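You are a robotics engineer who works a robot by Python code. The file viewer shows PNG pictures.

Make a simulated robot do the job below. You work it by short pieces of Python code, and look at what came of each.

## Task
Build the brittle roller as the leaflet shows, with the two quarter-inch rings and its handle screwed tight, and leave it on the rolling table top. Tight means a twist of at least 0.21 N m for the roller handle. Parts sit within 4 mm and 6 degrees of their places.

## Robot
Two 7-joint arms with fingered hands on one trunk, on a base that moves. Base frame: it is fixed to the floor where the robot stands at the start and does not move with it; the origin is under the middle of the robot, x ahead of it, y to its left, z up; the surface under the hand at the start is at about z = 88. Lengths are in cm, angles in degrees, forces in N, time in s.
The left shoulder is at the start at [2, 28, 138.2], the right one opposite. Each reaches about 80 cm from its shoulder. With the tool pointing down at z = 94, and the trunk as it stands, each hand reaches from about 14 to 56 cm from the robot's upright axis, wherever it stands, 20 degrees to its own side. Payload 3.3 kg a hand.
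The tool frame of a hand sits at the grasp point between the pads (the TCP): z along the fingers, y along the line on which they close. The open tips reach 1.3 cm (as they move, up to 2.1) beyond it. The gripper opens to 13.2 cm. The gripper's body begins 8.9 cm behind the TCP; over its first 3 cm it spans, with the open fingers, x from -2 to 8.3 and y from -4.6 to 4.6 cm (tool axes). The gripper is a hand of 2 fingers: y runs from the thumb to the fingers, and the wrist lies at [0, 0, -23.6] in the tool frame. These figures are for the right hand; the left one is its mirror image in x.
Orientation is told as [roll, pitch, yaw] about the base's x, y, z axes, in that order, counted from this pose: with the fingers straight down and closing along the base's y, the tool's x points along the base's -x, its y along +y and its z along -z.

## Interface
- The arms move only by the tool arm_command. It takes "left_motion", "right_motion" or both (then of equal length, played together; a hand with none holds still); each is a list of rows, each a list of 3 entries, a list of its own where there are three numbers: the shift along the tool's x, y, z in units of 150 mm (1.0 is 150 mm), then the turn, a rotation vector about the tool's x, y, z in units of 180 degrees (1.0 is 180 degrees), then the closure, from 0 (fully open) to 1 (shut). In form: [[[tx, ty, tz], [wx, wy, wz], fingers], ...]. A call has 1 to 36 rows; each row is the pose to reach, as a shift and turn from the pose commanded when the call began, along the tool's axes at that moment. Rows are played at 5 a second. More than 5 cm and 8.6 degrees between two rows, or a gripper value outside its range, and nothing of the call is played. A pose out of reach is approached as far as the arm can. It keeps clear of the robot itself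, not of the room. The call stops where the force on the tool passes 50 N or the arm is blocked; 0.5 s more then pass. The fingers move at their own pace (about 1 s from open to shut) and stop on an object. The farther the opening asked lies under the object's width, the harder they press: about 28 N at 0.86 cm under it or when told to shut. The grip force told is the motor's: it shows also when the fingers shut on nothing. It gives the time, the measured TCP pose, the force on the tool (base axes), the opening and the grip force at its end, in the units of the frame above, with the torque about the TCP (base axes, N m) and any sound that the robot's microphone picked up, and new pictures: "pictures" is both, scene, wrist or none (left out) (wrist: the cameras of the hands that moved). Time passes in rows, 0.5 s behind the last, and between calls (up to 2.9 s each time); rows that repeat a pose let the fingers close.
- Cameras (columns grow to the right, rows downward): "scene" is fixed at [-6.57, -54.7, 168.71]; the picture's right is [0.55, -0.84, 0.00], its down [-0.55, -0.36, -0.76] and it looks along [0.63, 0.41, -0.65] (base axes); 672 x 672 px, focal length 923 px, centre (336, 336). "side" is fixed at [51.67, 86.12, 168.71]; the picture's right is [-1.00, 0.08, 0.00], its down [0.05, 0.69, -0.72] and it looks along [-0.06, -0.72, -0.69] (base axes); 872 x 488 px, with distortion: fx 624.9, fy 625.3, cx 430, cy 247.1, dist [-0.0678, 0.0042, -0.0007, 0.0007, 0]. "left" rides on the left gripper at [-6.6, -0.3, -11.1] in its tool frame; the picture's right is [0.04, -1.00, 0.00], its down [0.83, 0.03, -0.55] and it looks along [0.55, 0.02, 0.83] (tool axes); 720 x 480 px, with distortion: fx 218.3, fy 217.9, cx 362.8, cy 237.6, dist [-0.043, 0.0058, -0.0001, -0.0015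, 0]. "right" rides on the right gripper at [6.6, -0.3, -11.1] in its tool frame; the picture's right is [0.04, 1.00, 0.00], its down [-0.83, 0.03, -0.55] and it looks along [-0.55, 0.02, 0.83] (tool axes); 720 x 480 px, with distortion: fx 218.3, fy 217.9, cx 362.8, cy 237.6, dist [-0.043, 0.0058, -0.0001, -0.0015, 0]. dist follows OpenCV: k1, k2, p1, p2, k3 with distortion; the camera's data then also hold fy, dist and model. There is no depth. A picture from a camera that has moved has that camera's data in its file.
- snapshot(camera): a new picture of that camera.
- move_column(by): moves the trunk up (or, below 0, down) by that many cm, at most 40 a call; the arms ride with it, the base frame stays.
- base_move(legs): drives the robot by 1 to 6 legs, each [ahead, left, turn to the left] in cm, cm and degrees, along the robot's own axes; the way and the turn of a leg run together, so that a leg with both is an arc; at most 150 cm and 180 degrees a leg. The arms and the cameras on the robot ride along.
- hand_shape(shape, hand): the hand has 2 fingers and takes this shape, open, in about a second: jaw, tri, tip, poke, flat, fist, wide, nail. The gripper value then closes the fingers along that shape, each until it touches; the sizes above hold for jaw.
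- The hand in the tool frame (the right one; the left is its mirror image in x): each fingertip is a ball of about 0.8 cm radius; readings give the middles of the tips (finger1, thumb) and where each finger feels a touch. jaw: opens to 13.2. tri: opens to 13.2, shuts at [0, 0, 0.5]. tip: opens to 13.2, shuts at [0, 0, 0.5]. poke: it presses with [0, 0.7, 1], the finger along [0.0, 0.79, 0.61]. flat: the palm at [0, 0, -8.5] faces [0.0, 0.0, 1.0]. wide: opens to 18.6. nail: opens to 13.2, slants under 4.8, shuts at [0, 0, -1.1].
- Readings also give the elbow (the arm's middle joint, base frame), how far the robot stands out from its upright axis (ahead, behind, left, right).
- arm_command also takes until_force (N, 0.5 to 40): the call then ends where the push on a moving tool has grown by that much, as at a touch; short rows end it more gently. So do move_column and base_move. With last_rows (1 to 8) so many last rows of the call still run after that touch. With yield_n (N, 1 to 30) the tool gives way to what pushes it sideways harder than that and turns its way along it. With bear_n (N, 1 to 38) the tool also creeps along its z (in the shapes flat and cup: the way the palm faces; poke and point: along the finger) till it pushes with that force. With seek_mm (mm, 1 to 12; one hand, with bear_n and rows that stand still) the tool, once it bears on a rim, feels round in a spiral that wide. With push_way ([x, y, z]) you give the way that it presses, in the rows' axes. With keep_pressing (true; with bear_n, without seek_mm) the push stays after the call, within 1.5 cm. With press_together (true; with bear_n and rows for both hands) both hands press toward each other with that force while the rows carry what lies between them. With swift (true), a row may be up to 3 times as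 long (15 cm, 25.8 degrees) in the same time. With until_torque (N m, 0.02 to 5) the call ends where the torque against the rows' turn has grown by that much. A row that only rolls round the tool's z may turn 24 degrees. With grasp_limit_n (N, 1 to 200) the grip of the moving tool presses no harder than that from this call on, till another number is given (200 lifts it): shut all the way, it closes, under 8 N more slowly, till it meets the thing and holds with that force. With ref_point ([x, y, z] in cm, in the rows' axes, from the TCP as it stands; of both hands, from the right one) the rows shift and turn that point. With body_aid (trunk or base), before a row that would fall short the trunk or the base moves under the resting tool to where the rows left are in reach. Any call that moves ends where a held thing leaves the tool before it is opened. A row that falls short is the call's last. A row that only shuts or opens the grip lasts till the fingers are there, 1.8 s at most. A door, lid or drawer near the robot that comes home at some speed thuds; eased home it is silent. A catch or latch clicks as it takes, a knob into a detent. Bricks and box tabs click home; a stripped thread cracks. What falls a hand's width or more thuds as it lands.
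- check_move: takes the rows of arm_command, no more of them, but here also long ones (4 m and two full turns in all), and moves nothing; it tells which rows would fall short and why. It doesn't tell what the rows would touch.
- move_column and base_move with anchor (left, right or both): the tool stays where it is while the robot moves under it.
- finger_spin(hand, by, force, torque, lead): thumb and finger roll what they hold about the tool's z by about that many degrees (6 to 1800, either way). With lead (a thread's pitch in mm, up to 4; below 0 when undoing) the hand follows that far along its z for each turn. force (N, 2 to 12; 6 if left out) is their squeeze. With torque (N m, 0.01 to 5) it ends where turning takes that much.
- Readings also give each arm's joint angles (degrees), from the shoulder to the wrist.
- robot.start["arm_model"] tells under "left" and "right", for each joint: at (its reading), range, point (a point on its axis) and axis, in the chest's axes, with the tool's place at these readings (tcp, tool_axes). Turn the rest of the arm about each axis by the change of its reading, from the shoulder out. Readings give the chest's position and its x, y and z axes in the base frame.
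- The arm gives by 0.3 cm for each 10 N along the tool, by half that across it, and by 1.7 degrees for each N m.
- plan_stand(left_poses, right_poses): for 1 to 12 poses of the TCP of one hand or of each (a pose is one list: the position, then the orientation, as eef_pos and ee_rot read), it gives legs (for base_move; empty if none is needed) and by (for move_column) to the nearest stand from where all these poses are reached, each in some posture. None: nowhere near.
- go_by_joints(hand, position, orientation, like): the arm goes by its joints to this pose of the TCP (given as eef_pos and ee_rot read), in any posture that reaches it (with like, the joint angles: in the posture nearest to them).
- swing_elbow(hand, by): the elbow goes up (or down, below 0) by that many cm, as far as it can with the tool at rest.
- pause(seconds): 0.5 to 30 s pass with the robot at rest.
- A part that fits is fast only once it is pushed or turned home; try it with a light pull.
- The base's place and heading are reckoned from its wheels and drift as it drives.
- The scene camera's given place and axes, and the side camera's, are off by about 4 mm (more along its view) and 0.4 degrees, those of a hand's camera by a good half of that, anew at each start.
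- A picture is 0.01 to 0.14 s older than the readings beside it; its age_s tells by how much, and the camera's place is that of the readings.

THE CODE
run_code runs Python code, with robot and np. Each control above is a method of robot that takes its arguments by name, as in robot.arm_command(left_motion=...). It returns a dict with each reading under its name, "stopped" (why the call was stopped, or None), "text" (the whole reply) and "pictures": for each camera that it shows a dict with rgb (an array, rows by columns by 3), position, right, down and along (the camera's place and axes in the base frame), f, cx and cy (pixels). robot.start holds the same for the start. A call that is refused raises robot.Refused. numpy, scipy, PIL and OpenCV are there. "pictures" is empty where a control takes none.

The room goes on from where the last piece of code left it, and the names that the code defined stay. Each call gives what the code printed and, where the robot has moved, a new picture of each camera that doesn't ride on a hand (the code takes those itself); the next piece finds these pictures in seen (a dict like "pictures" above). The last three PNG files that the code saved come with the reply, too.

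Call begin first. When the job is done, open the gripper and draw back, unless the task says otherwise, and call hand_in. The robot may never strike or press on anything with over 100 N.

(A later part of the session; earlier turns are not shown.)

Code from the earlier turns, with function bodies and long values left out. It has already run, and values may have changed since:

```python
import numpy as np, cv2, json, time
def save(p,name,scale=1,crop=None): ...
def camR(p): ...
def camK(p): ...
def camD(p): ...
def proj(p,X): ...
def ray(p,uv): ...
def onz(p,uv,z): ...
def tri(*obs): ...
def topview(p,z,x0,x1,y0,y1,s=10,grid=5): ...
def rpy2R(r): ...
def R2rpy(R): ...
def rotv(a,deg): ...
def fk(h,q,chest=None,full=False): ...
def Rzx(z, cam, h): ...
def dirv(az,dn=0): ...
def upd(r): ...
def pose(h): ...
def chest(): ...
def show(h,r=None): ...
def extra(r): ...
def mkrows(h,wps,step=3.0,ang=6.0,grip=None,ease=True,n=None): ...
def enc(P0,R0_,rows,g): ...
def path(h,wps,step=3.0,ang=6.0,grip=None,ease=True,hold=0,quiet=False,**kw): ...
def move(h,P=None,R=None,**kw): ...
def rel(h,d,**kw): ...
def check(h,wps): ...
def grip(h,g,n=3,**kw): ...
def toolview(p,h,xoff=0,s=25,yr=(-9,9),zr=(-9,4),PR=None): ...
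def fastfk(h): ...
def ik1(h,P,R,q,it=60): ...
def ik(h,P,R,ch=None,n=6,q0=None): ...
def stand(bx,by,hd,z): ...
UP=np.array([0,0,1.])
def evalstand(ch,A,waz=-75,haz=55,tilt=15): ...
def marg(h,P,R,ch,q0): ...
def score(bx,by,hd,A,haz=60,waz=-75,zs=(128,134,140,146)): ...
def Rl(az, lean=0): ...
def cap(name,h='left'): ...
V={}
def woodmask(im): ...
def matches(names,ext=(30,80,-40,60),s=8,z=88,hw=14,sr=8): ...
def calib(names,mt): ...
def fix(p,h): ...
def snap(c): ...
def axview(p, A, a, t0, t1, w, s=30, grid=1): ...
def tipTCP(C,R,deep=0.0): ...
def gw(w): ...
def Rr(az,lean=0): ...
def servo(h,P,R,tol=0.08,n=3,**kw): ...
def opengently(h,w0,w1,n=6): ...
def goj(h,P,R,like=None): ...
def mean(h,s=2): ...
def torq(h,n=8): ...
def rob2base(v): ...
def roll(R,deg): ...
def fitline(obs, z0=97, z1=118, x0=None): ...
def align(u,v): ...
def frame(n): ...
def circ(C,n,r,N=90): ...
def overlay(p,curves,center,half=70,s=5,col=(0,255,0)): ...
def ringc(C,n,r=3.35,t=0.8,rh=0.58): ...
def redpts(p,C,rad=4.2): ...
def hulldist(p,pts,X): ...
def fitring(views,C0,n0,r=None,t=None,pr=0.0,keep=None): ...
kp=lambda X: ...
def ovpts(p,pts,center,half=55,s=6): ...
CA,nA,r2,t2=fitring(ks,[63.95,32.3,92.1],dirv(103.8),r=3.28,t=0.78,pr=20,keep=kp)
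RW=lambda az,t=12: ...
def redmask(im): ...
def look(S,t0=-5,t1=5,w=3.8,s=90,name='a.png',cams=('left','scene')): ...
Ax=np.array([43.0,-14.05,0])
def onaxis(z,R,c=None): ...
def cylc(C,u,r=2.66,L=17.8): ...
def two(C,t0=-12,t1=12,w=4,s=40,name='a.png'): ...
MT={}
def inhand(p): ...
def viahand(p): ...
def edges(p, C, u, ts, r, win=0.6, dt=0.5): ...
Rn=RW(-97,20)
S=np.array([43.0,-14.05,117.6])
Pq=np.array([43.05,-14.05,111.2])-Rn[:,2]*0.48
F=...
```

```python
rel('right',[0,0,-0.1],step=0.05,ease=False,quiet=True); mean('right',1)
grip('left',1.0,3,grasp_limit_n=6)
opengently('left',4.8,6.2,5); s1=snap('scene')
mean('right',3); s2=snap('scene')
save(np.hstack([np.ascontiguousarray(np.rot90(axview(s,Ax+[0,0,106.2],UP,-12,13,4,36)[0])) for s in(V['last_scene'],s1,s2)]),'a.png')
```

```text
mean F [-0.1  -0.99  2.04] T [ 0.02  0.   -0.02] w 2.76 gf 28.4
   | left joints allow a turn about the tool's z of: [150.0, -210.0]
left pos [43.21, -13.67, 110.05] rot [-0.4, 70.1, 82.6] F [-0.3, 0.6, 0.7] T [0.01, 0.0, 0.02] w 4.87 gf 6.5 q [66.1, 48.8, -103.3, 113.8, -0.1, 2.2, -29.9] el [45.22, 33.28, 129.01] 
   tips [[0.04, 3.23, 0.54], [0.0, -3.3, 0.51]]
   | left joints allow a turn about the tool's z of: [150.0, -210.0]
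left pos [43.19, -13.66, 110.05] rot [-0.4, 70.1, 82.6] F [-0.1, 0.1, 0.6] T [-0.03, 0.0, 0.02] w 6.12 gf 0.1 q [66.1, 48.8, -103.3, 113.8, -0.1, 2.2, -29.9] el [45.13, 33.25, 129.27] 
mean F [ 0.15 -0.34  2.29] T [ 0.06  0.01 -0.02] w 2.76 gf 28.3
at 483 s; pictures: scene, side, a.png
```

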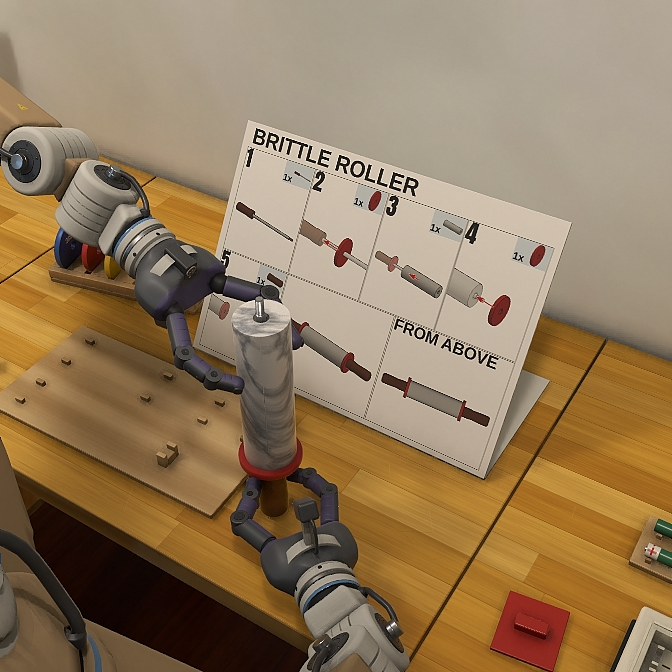

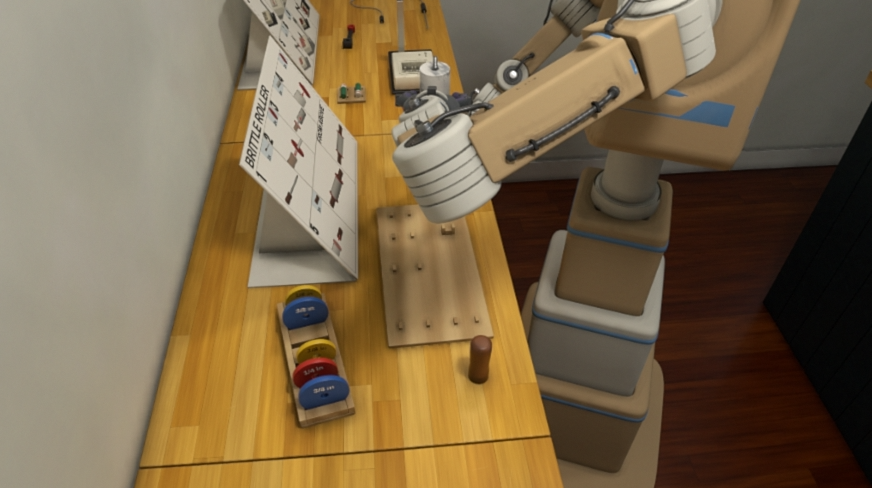

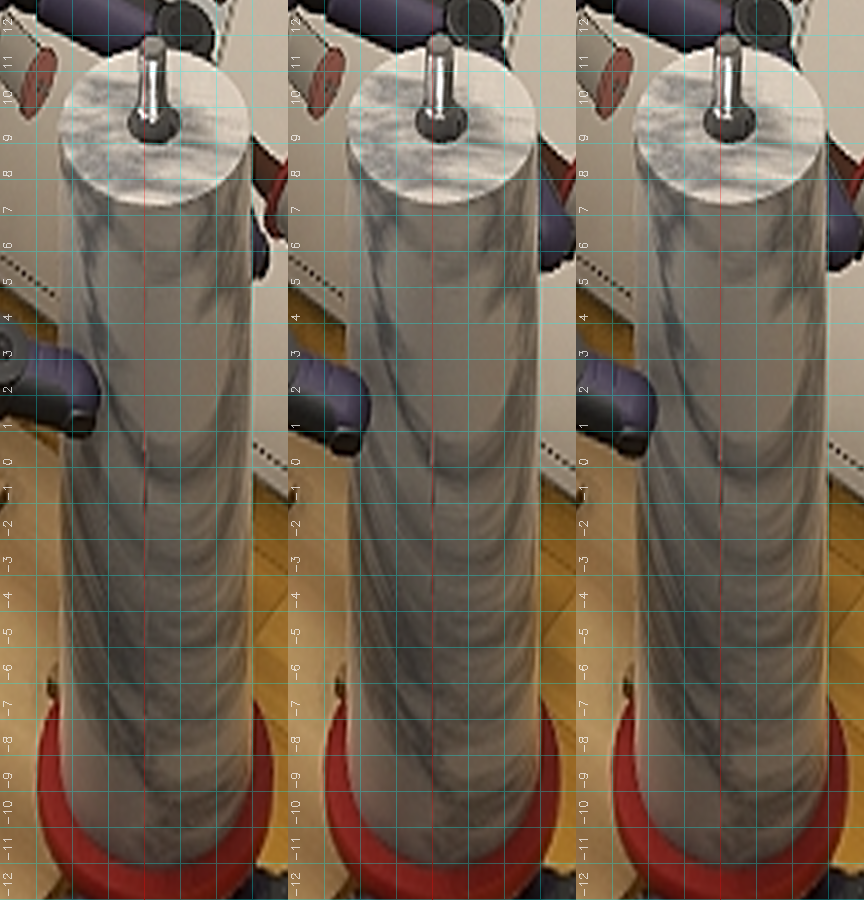

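```python
opengently('left',6.2,9.1,4)
move('left',[44.5,-3,113],RW(-97,20),step=1.5,quiet=True)
Rk=Rl(103.8,12); Pk=tipTCP(CA+[0.03,0,-0.08],Rk,0.1)
wps=[([50,12,113],RW(-85,55)),([58,26,106],Rl(104,5)),(Pk+[0,0,9],Rk)]
r=check('left',wps+[(Pk,Rk)])
for w in wps: move('left',*w,step=2.2,ang=5,quiet=True)
move('left',Pk+[0,0,2],Rk,step=1.5,quiet=True)
move('left',Pk,Rk,step=0.6,until_force=4)
p=cap('k7'); save(overlay(viahand(p),ringc(CA,nA,3.28,0.8),CA,110,4),'a.png')
q=inhand(p); print(proj(q,[0,0,0.5]), np.round(proj(viahand(p),CA))-110); mean('right',1)
```

```text
| left joints allow a turn about the tool's z of: [150.0, -210.0]
left pos [43.19, -13.66, 110.05] rot [-0.4, 70.1, 82.6] F [0.0, -0.5, -0.3] T [0.0, 0.05, -0.01] w 9.19 gf 0.0 q [66.1, 48.8, -103.3, 113.8, -0.1, 2.3, -29.9] el [45.13, 33.25, 129.27] 
10 every row is in reach
left fingertips at the last pose, as now bent (base frame): [[58.9, 31.1, 91.9], [69.4, 33.6, 92.0]]
   | left joints allow a turn about the tool's z of: [140.0, -250.0]
left pos [63.98, 32.08, 92.36] rot [0.2, -12.0, 103.5] F [0.0, -1.4, 0.1] T [0.05, -0.01, 0.01] w 9.22 gf 0.0 q [80.5, 40.5, -125.6, 47.2, -61.9, 13.4, -40.6] el [47.64, 29.39, 132.63] 
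[359.82 225.05] [249. 114.]
mean F [ 0.17 -0.15  2.18] T [ 0.02 -0.03  0.05] w 2.76 gf 27.9
at 500 s; pictures: scene, side, a.png
```

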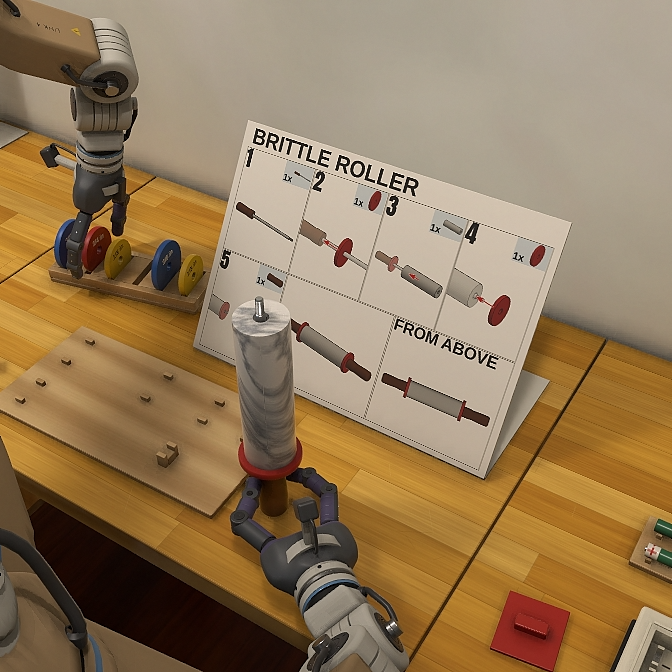

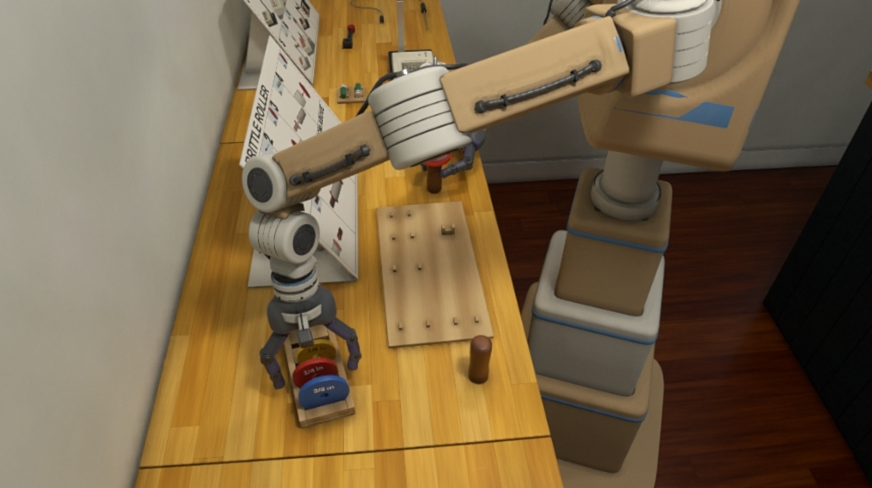

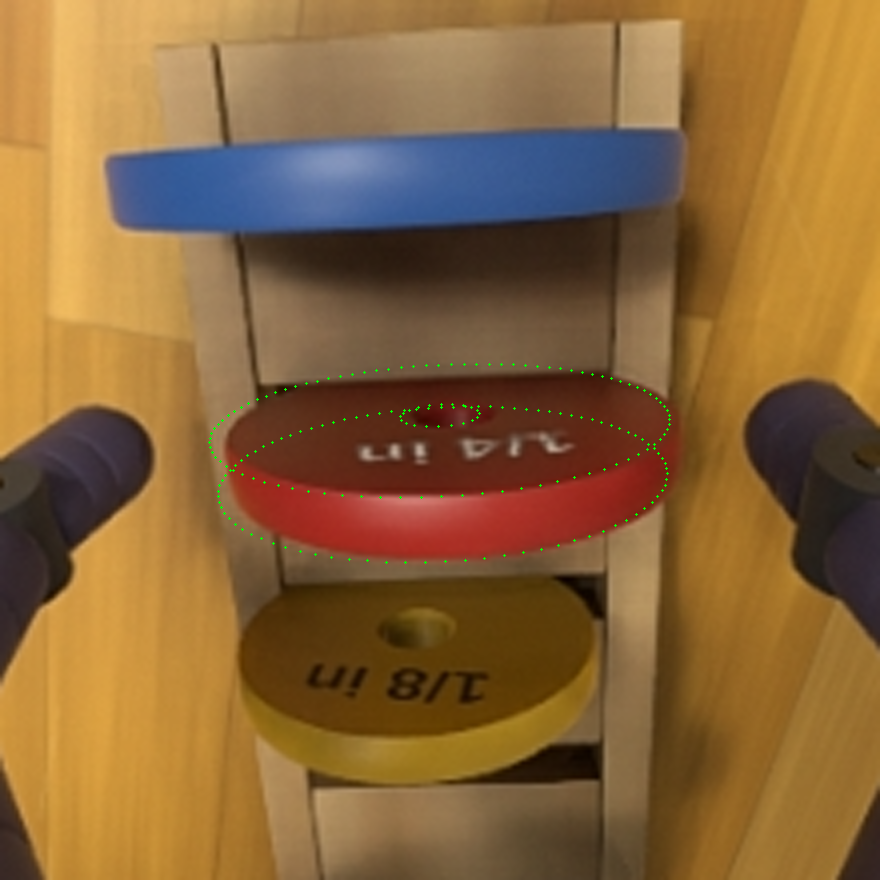

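```python
rel('left',[0.05,0.03,0.05],quiet=True)
grip('left',gw(7.2),2); grip('left',1.0,4,grasp_limit_n=14)
r=rel('left',[0,0,3.5],step=0.5,until_force=5)
p=cap('k8'); save(overlay(p,[],CA+[0,0,3.5],110,3),'a.png')
```

```text
| left joints allow a turn about the tool's z of: [140.0, -250.0]
left pos [64.07, 32.33, 92.61] rot [0.2, -12.0, 103.5] F [-0.7, -1.2, 0.2] T [0.01, 0.04, 0.02] w 7.31 gf 0.0 q [80.6, 40.5, -125.8, 47.0, -62.0, 13.6, -40.8] el [47.64, 29.39, 132.63] 
   tips [[0.01, 4.34, 0.49], [-0.04, -4.47, 0.51]]
   | left joints allow a turn about the tool's z of: [140.0, -250.0]
left pos [64.07, 32.33, 92.6] rot [0.2, -12.0, 103.5] F [0.0, 0.4, 0.6] T [-0.03, -0.03, 0.02] w 5.95 gf 13.8 q [80.6, 40.5, -125.8, 47.0, -62.0, 13.6, -40.8] el [47.64, 29.39, 132.63] 
   tips [[-0.07, 3.74, 0.46], [-0.03, -3.78, 0.44]]
   | left joints allow a turn about the tool's z of: [140.0, -230.0]
left pos [64.08, 32.21, 96.02] rot [0.1, -12.0, 103.5] F [-0.7, 0.4, 1.0] T [0.01, -0.01, 0.02] w 5.95 gf 14.5 q [86.7, 44.1, -124.6, 54.0, -66.9, 11.0, -40.3] el [47.46, 30.78, 135.24]
at 506 s; pictures: scene, side, a.png
```

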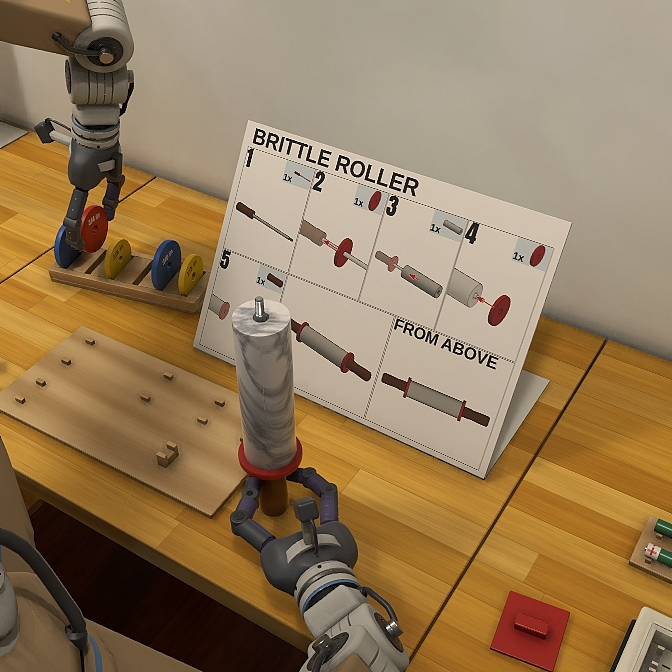

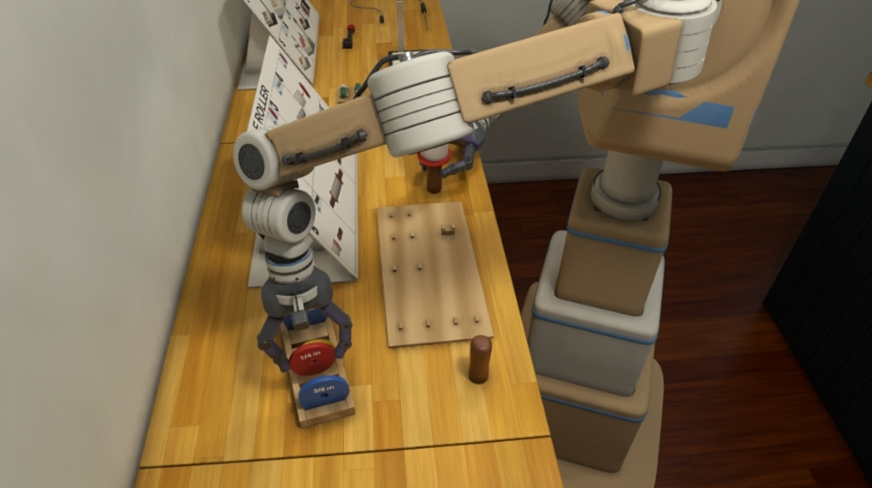

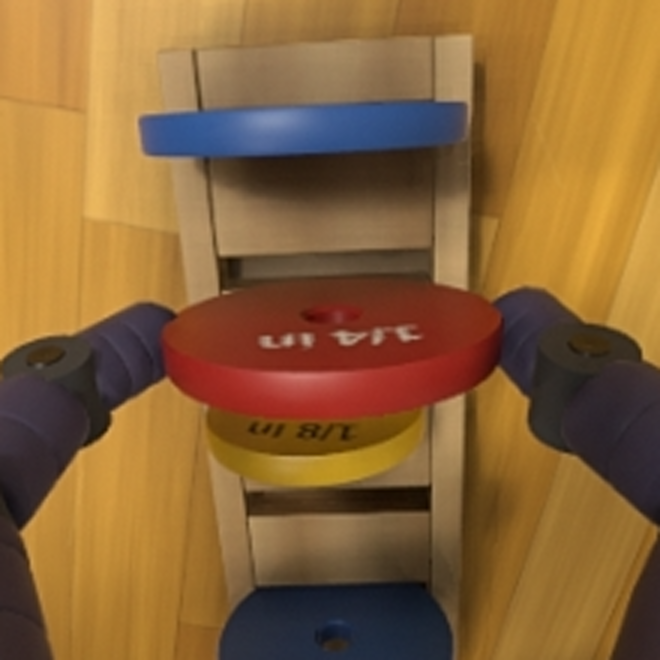

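```python
wps=[(Pk+[0,0,12],Rk),([54,16,113],RW(-85,55)),([44,-2,121.5],RW(-95))]
r=check('left',wps+[([43,-13.5,121],RW(-92)),([43,-13.5,115],RW(-92))])
for w in wps: move('left',*w,step=2.2,ang=5,quiet=True)
p=cap('m1')
Cr,nr_,rr,tt=fitring([p],p['P']+p['R'][:,2]*0.4,UP,r=3.28,t=0.8)
t_,Rm=MT['left']; cin=t_+Rm@camR(p)@(Cr-p['position']); nin=Rm@camR(p)@nr_; print('in hand',cin,nin,np.degrees(np.arcsin(-nin[2])))
Rw=RW(-92,13)
S=np.array([43.15,-14.1,117.6])
move('left',S+[0,0,3.4]-Rw@cin,Rw,step=1.5)
look(S,-4,6.5)
```

```text
12 every row is in reach
left fingertips at the last pose, as now bent (base frame): [[39.2, -14.0, 114.8], [46.8, -14.2, 114.8]]
C [ 43.81  -2.5  121.18] n [-0.01  0.04  1.  ] az 97.7 r 3.28 t 0.80 inl 0.74
in hand [-0.08  0.01  0.41] [ 0.97  0.   -0.24] 14.104500312381834
   | left joints allow a turn about the tool's z of: [150.0, -190.0]
left pos [43.26, -13.75, 121.3] rot [0.0, 77.4, 87.9] F [-0.3, -0.4, 0.5] T [-0.01, 0.0, 0.03] w 5.96 gf 14.0 q [84.1, 53.3, -112.6, 128.4, 8.9, -6.7, -18.8] el [45.72, 34.85, 135.13] 
left b [ 1.   -0.09  0.  ] u0 342.0
scene b [-0.63  0.77  0.  ] u0 342.0
at 517 s; pictures: scene, side, a.png
```

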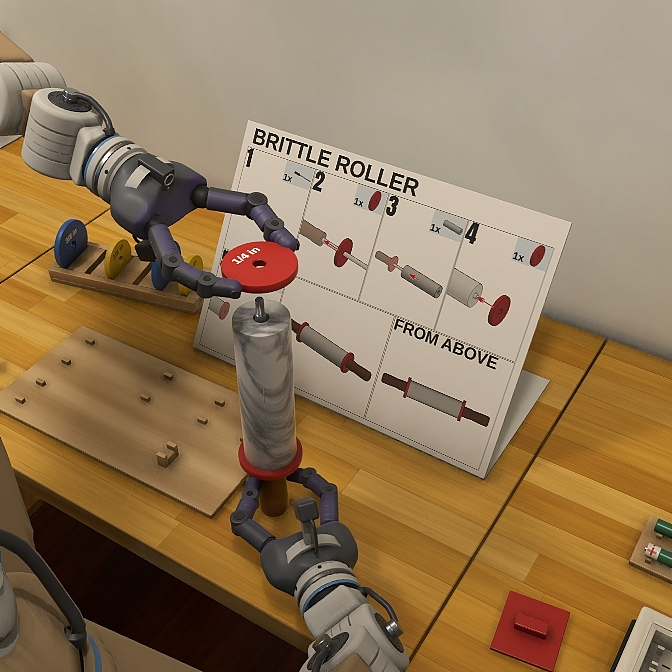

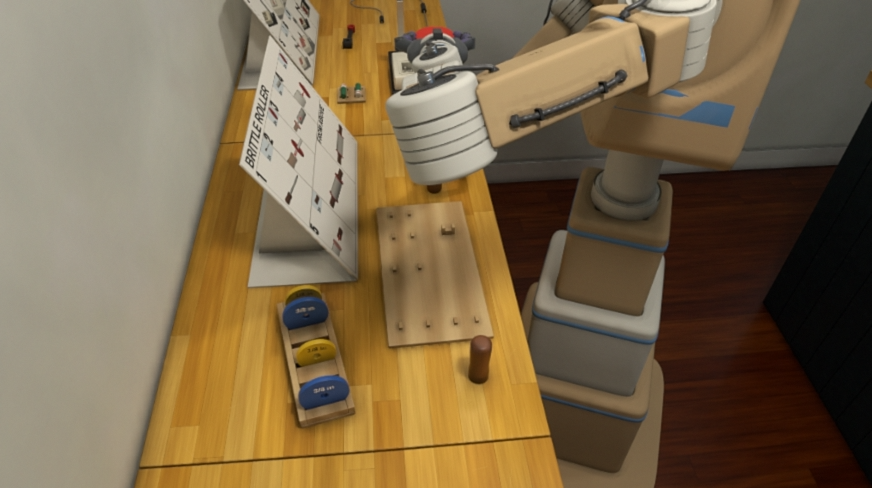

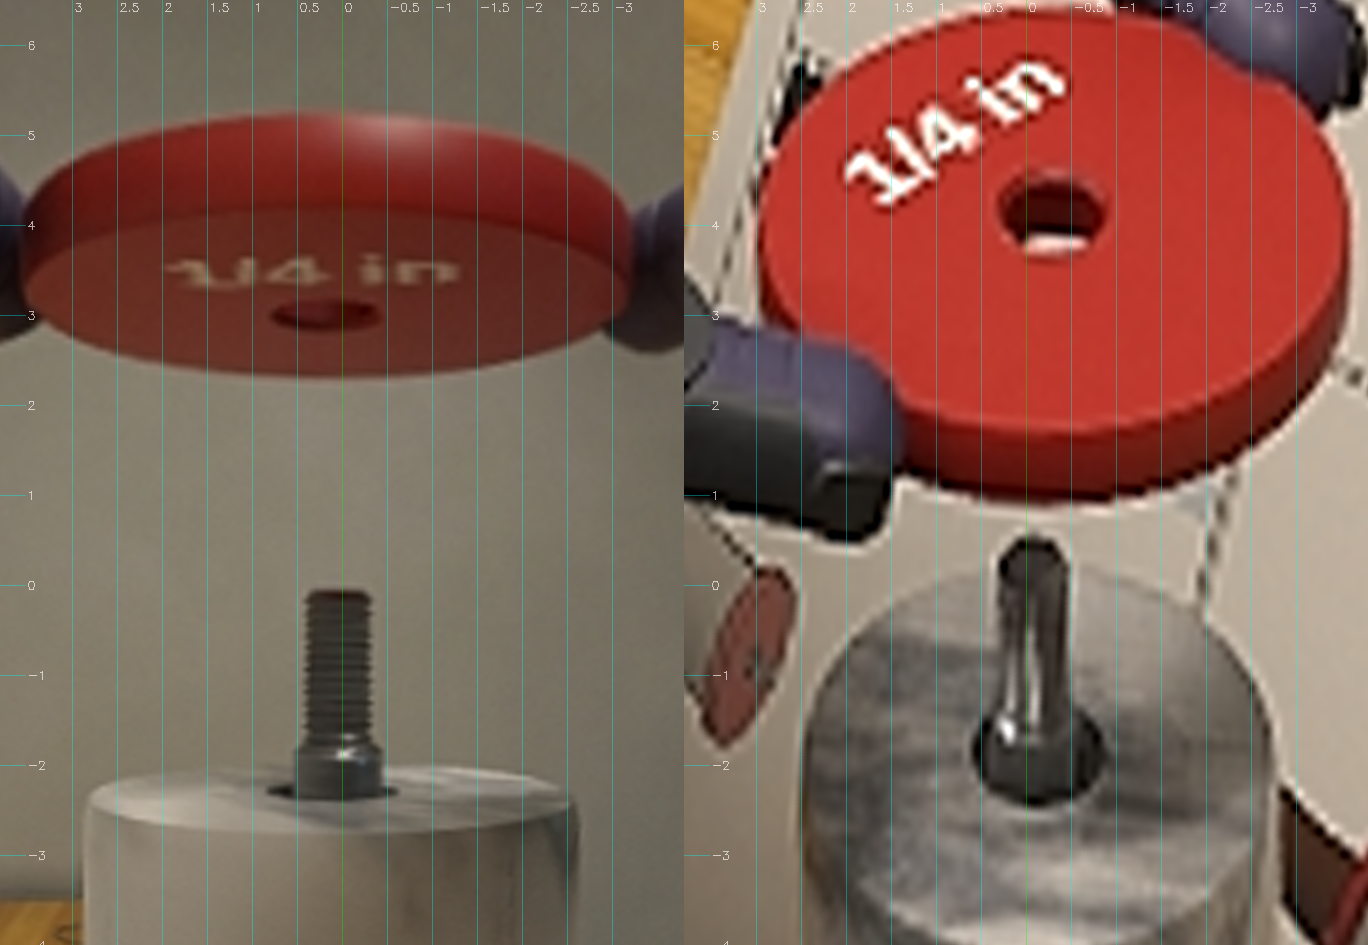

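```python
rel('left',[-0.13,0.15,-2.2],step=0.8,quiet=True)
look(S,-4,4,name='a.png')
r=rel('left',[0,0,-3.8],step=0.12,until_force=3,ease=False)
mean('left',1); mean('right',1)
look(S,-5,3,name='b.png')
```

```text
left b [ 1.   -0.06  0.  ] u0 342.0
scene b [-0.63  0.77  0.  ] u0 342.0
   | left joints allow a turn about the tool's z of: [150.0, -200.0]
   | stopped in row 31 (left hand): the force on the tool changed by as much as was asked; the commanded pose now lies on the row's line, as far along as the tool got
left pos [43.16, -13.62, 115.87] rot [-0.3, 77.4, 87.8] F [-0.3, 0.6, 1.0] T [-0.03, -0.01, 0.02] w 5.96 gf 13.2 q [75.4, 50.9, -115.0, 122.5, 15.0, -3.4, -26.9] el [45.73, 33.91, 131.94] STOPPED: stopped in row 31 (left hand): the force on the tool changed by as much as was asked; the commanded pose now lies on the row's line, as far along as the tool got
mean F [-0.3   0.    1.21] T [ 0.   -0.03  0.02] w 5.96 gf 13.8
mean F [ 0.03 -0.08  1.73] T [-0.02 -0.01  0.03] w 2.76 gf 28.1
left b [ 1.   -0.07  0.  ] u0 342.0
scene b [-0.63  0.77  0.  ] u0 342.0
at 527 s; pictures: scene, side, a.png, b.png
```

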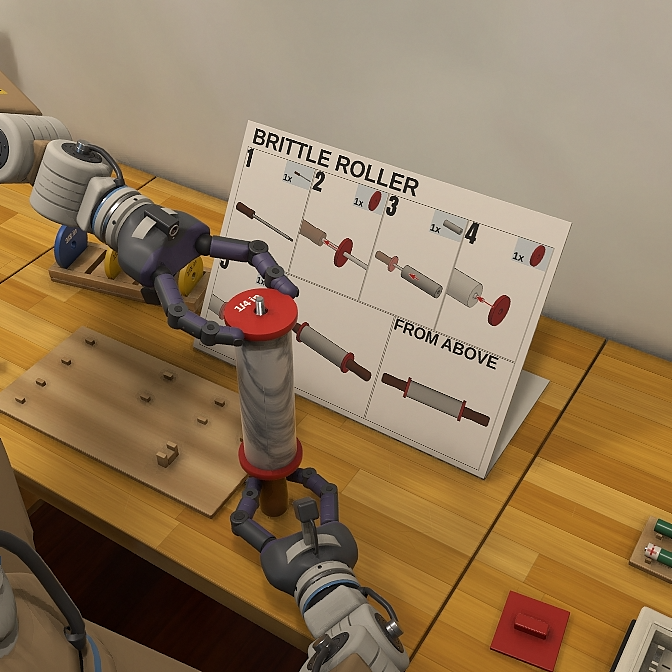

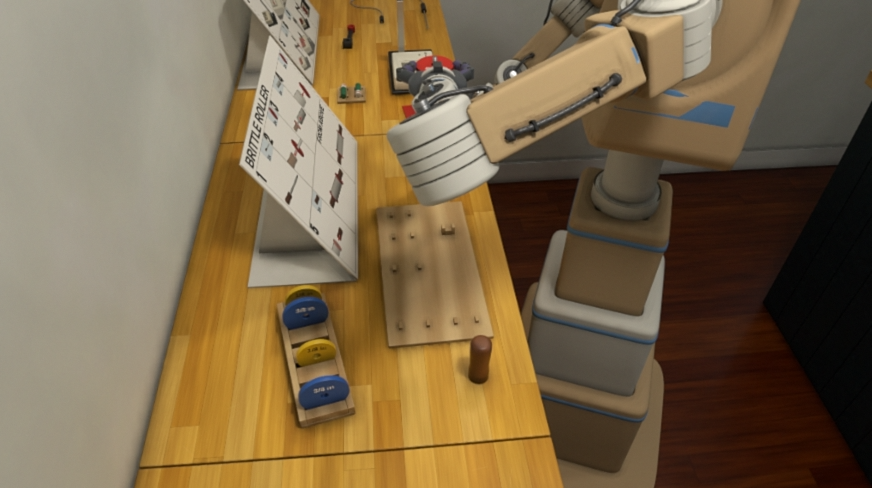

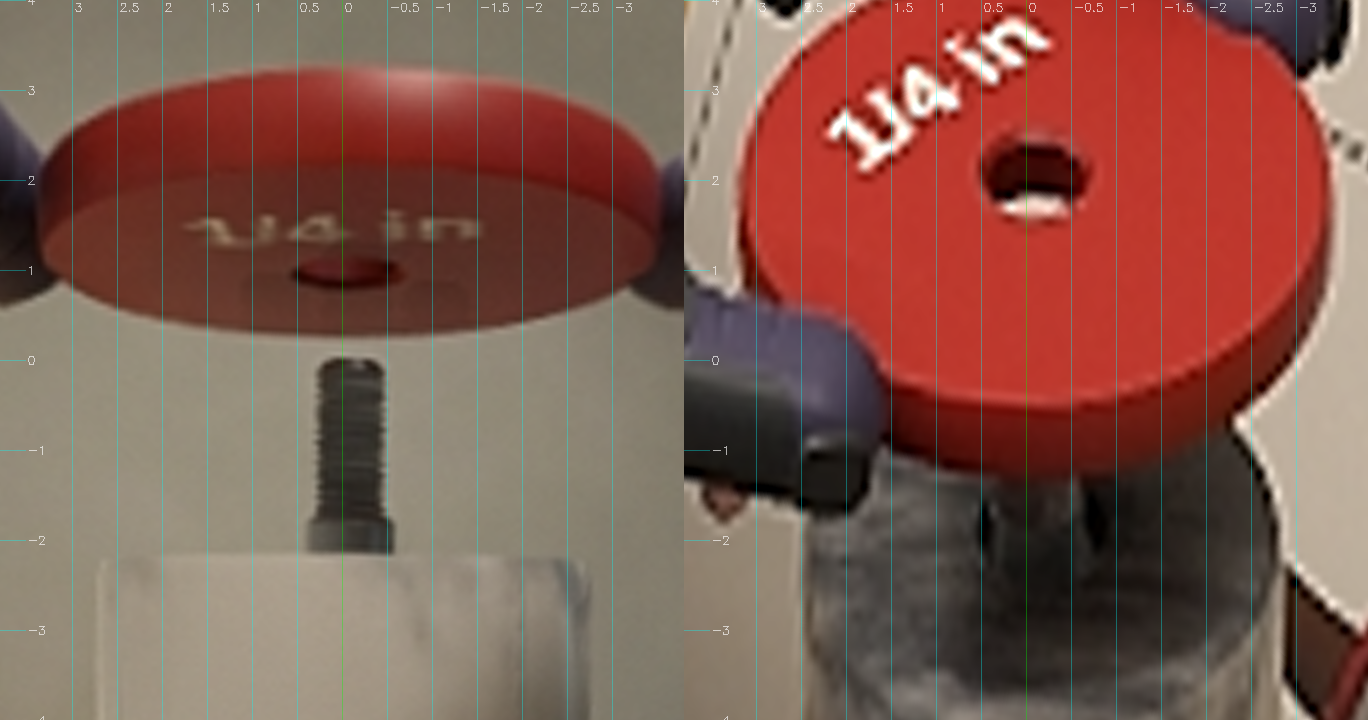

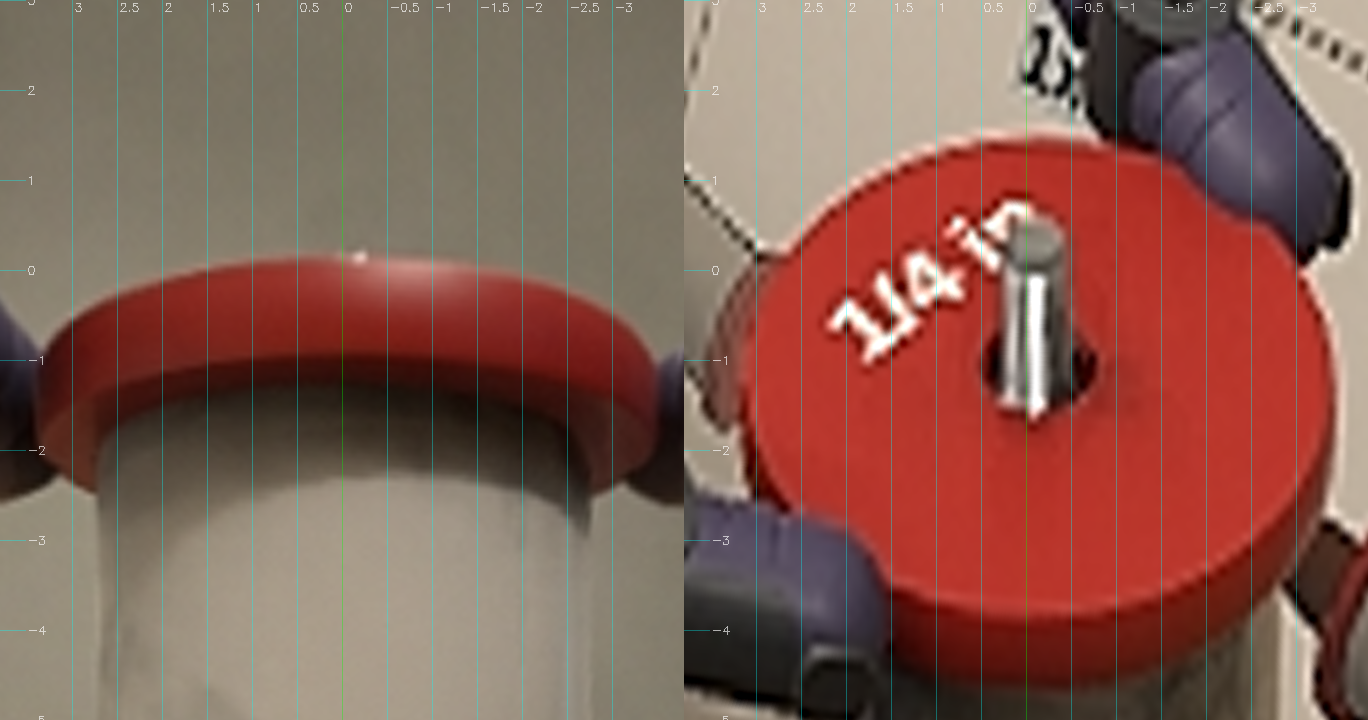

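```python
opengently('left',5.6,8.6,6)
rel('left',[0,0,4.5],step=1,quiet=True)
move('left',[44,-2,121],RW(-95,15),step=1.8,quiet=True)
look(S,-5,3,w=3.6,s=70,name='a.png')
H0=np.array([39.85,31.5,88.])
wps=[([48,12,114],RW(-85,55)),([44,28,106],Rl(90,0)),(H0+[0,0,14],Rl(90,0))]
r=check('left',wps+[(H0+[0,0,6.5],Rl(90,0))])
for w in wps: move('left',*w,step=2.2,ang=5,quiet=True,grip=gw(7))
show('left'); cap('q0')
move('left',H0+[0,0,14],Rl(180,0),quiet=True); cap('q1')
save(np.hstack([np.ascontiguousarray(np.rot90(axview(viahand(V[n]),H0,UP,-4,15,3,50)[0])) for n in('q0','q1')]),'b.png')
```

```text
| left joints allow a turn about the tool's z of: [150.0, -200.0]
left pos [43.25, -13.62, 115.87] rot [0.0, 77.5, 87.9] F [-0.3, -0.3, 0.6] T [-0.02, 0.05, 0.0] w 8.38 gf 0.0 q [75.4, 51.0, -115.1, 122.4, 15.1, -3.3, -26.9] el [45.73, 33.91, 131.94] 
left b [ 1.   -0.09  0.  ] u0 252.0
scene b [-0.63  0.77  0.  ] u0 252.0
8 every row is in reach
left fingertips at the last pose, as now bent (base frame): [[34.8, 31.4, 94.0], [45.0, 31.4, 94.1]]
left pos [39.96, 31.44, 102.11] rot [0.1, -0.2, 90.3] F [0.1, 0.7, -0.4] T [0.0, 0.01, -0.02] w 6.98 gf 0.0 q [102.7, 94.3, -120.2, 138.3, -79.0, -13.8, -24.4] el [31.53, 48.95, 137.25]
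at 543 s; pictures: scene, side, a.png, b.png
```

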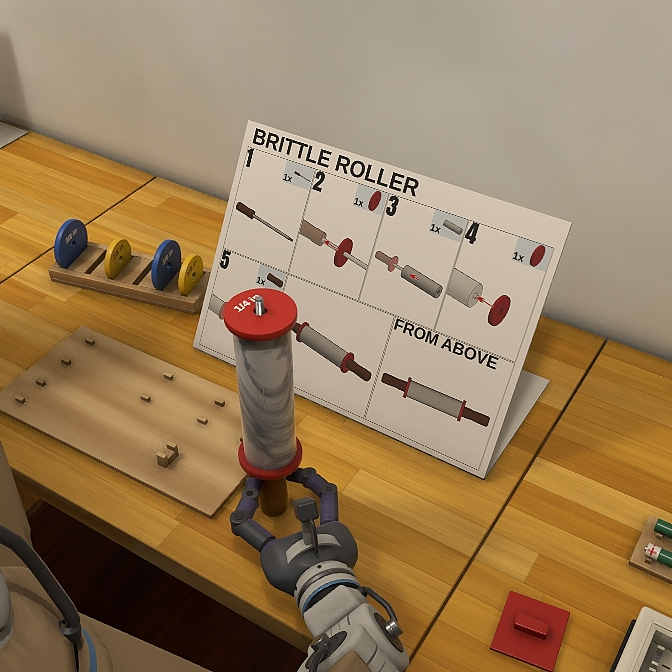

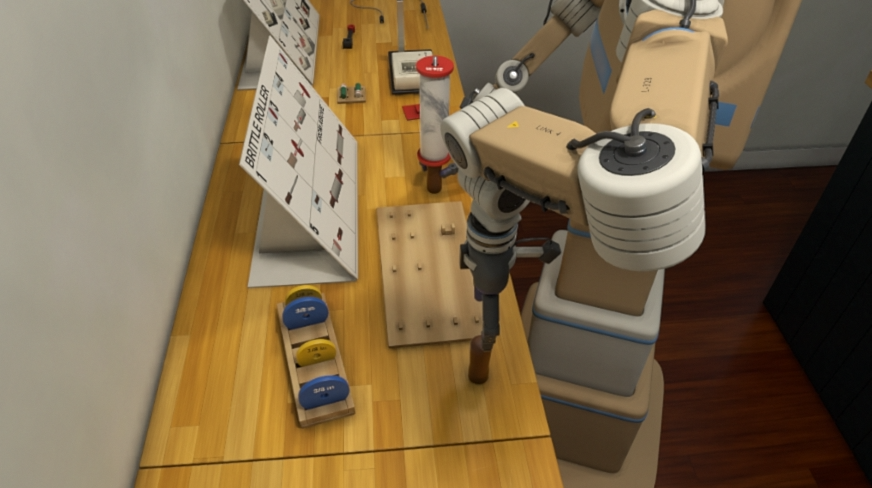

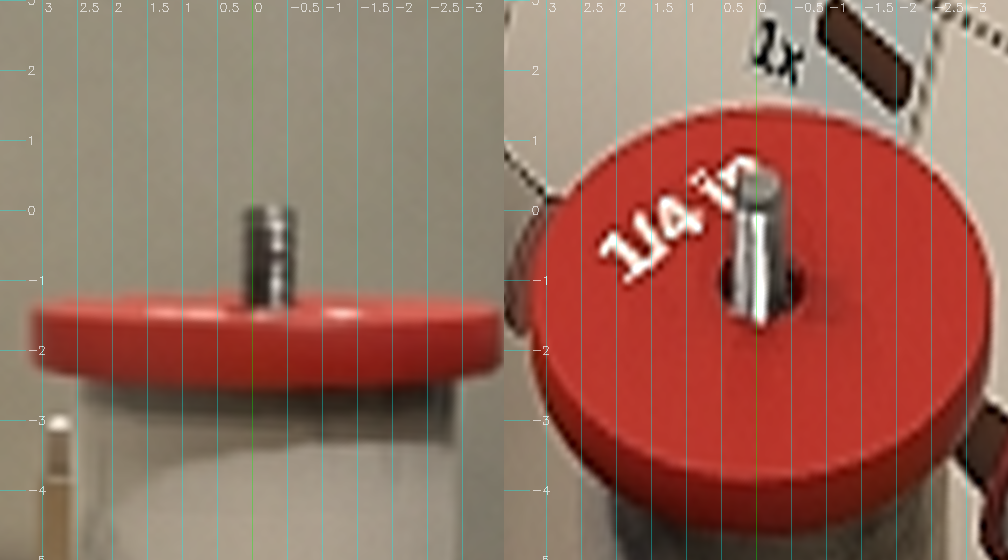

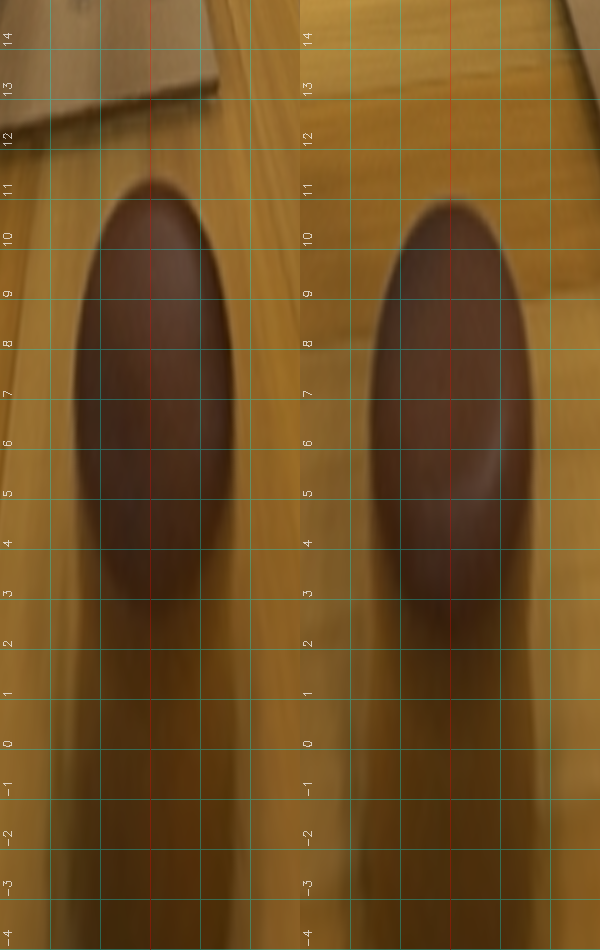

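```python
H0=np.array([39.77,31.46,88.]); Rh=Rl(135,0)
move('left',H0+[0,0,11],Rh,quiet=True,grip=gw(5.5))
move('left',H0+[0,0,6.9],Rh,step=0.7,until_force=3)
def hview(p,w=3,s=70,z0=-4,z1=8):
    q=inhand(p); im,b,d=axview(q,[0,0,0],[0,0,1],z0,z1,w,s); return im
def handlec(C,u,full=False):
    prof=[(0,1.55),(1.8,1.55),(3.1,1.42),(6.3,1.55),(7.4,1.52),(8.1,1.25),(8.5,0.8)]
    return [circ(np.array(C)+np.array(u)*t,u,r,40) for t,r in prof]
p=cap('q2'); q=inhand(p); save(overlay(q,handlec([0,0,6.9],[0,0,-1.]),[0,0,1.5],75,6),'a.png')
```

```text
| left joints allow a turn about the tool's z of: [180.0, -160.0]
left pos [39.89, 31.43, 94.77] rot [-0.1, 0.4, 135.3] F [-0.1, -0.1, 0.1] T [0.01, 0.04, 0.06] w 5.55 gf 0.0 q [82.1, 88.2, -122.0, 128.0, -56.2, -23.8, 10.3] el [33.6, 47.48, 136.3]
at 548 s; pictures: scene, side, a.png
```

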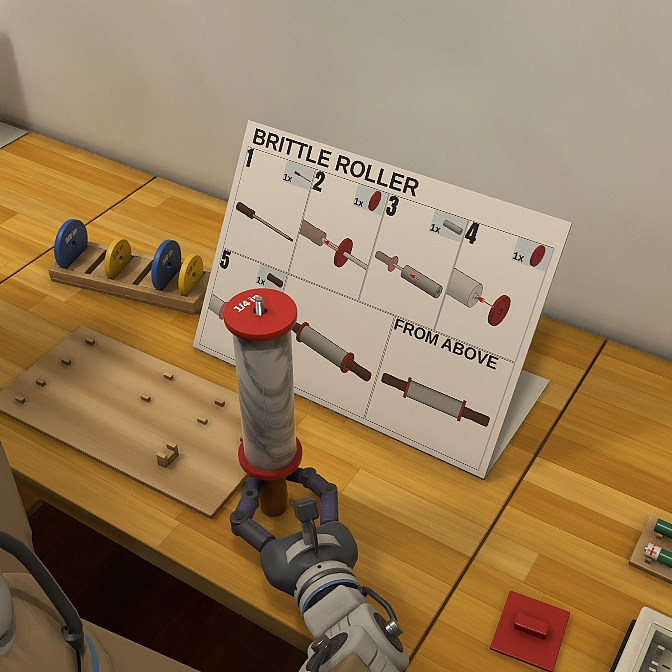

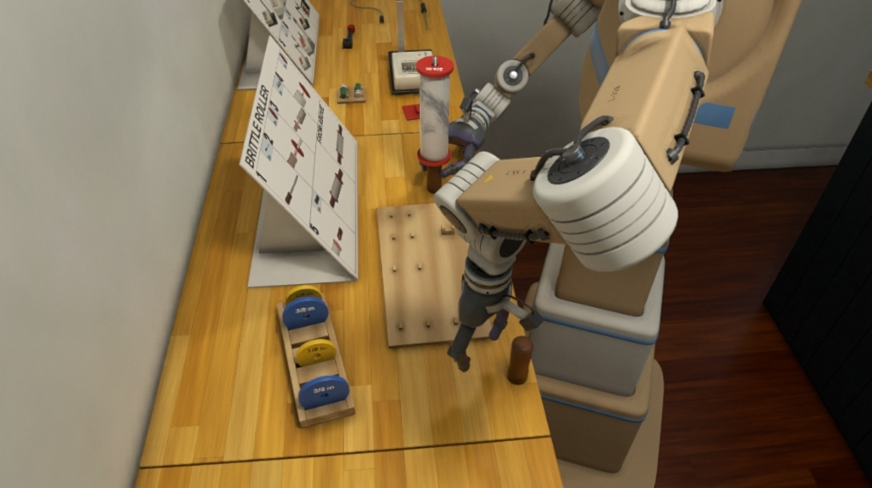

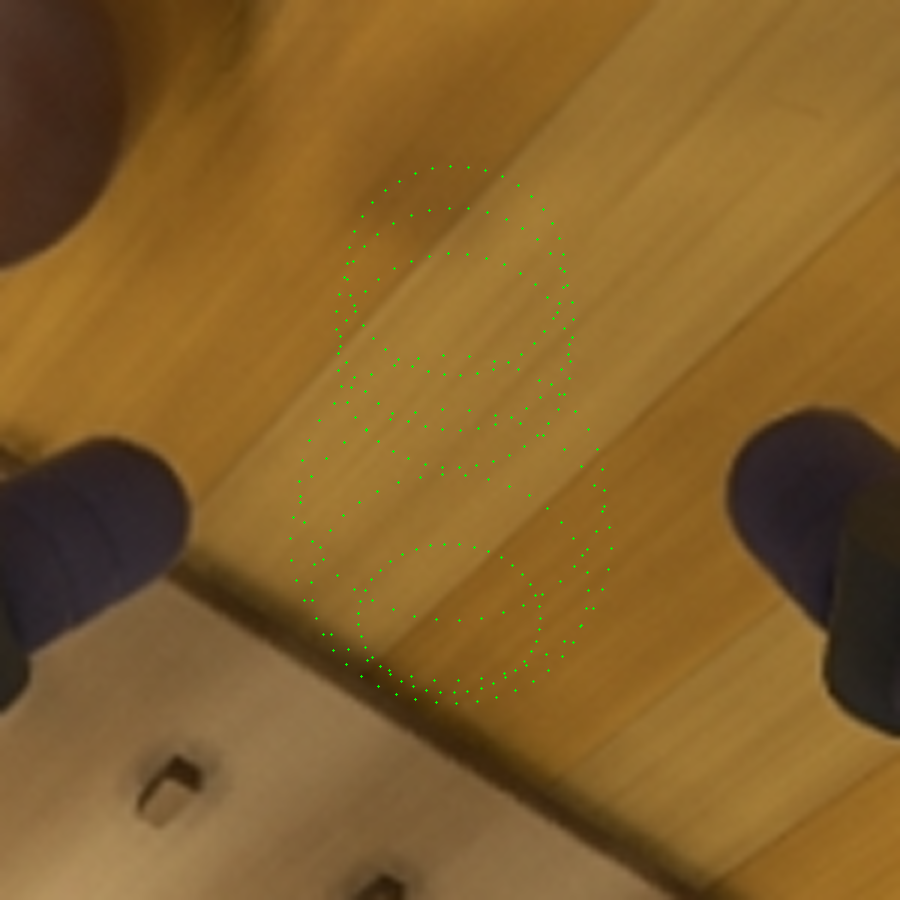

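```python
save(V['q2'],'a.png',2)
r=robot.pause(seconds=1); print(r['text'][-600:])
move('left',H0+[0,0,15],Rh,step=1.5)
cap('q3'); save(topview(viahand(V['q3']),88,26,50,20,44,35,1),'b.png')
```

```text
ight_mean force: [0.1, -0.04, 1.12]
right_ft_torque: [0.02, 0.01, 0.02]
right_grip_width: 2.76
right_grasp_force: 27.9
right_shape: jaw
right_fingertips: [[0.09, 2.07, 0.43], [-0.02, -1.98, 0.41]]
right_touch: [[0.04, 1.57, 0.41], [0.07, -1.52, 0.39]]
right_joint angles: [31.1, 17.2, -79.0, 55.6, -4.9, 38.8, 120.3]
right_elbow: [10.42, -41.18, 114.24]
trunk travel left (down, up): [-66.4, 9.7]
robot x, y, heading: [7.44, -3.21, -22.3]
stands out: [42.2, 29.3, 63.7, 40.8]
chest position: [7.56, -3.19, 138.07]
chest axes: [[0.9245, -0.3811, -0.0037], [0.3811, 0.9245, -0.0015], [0.004, 0.0, 1.0]]
   | left joints allow a turn about the tool's z of: [190.0, -150.0]
left pos [39.65, 31.62, 103.12] rot [-0.2, 0.1, 135.4] F [0.8, -0.1, -0.7] T [-0.01, 0.02, -0.02] w 5.55 gf 0.0 q [92.3, 95.6, -106.0, 140.7, -81.3, -11.1, 22.1] el [30.68, 49.22, 137.64]
at 551 s; pictures: scene, side, a.png, b.png
```

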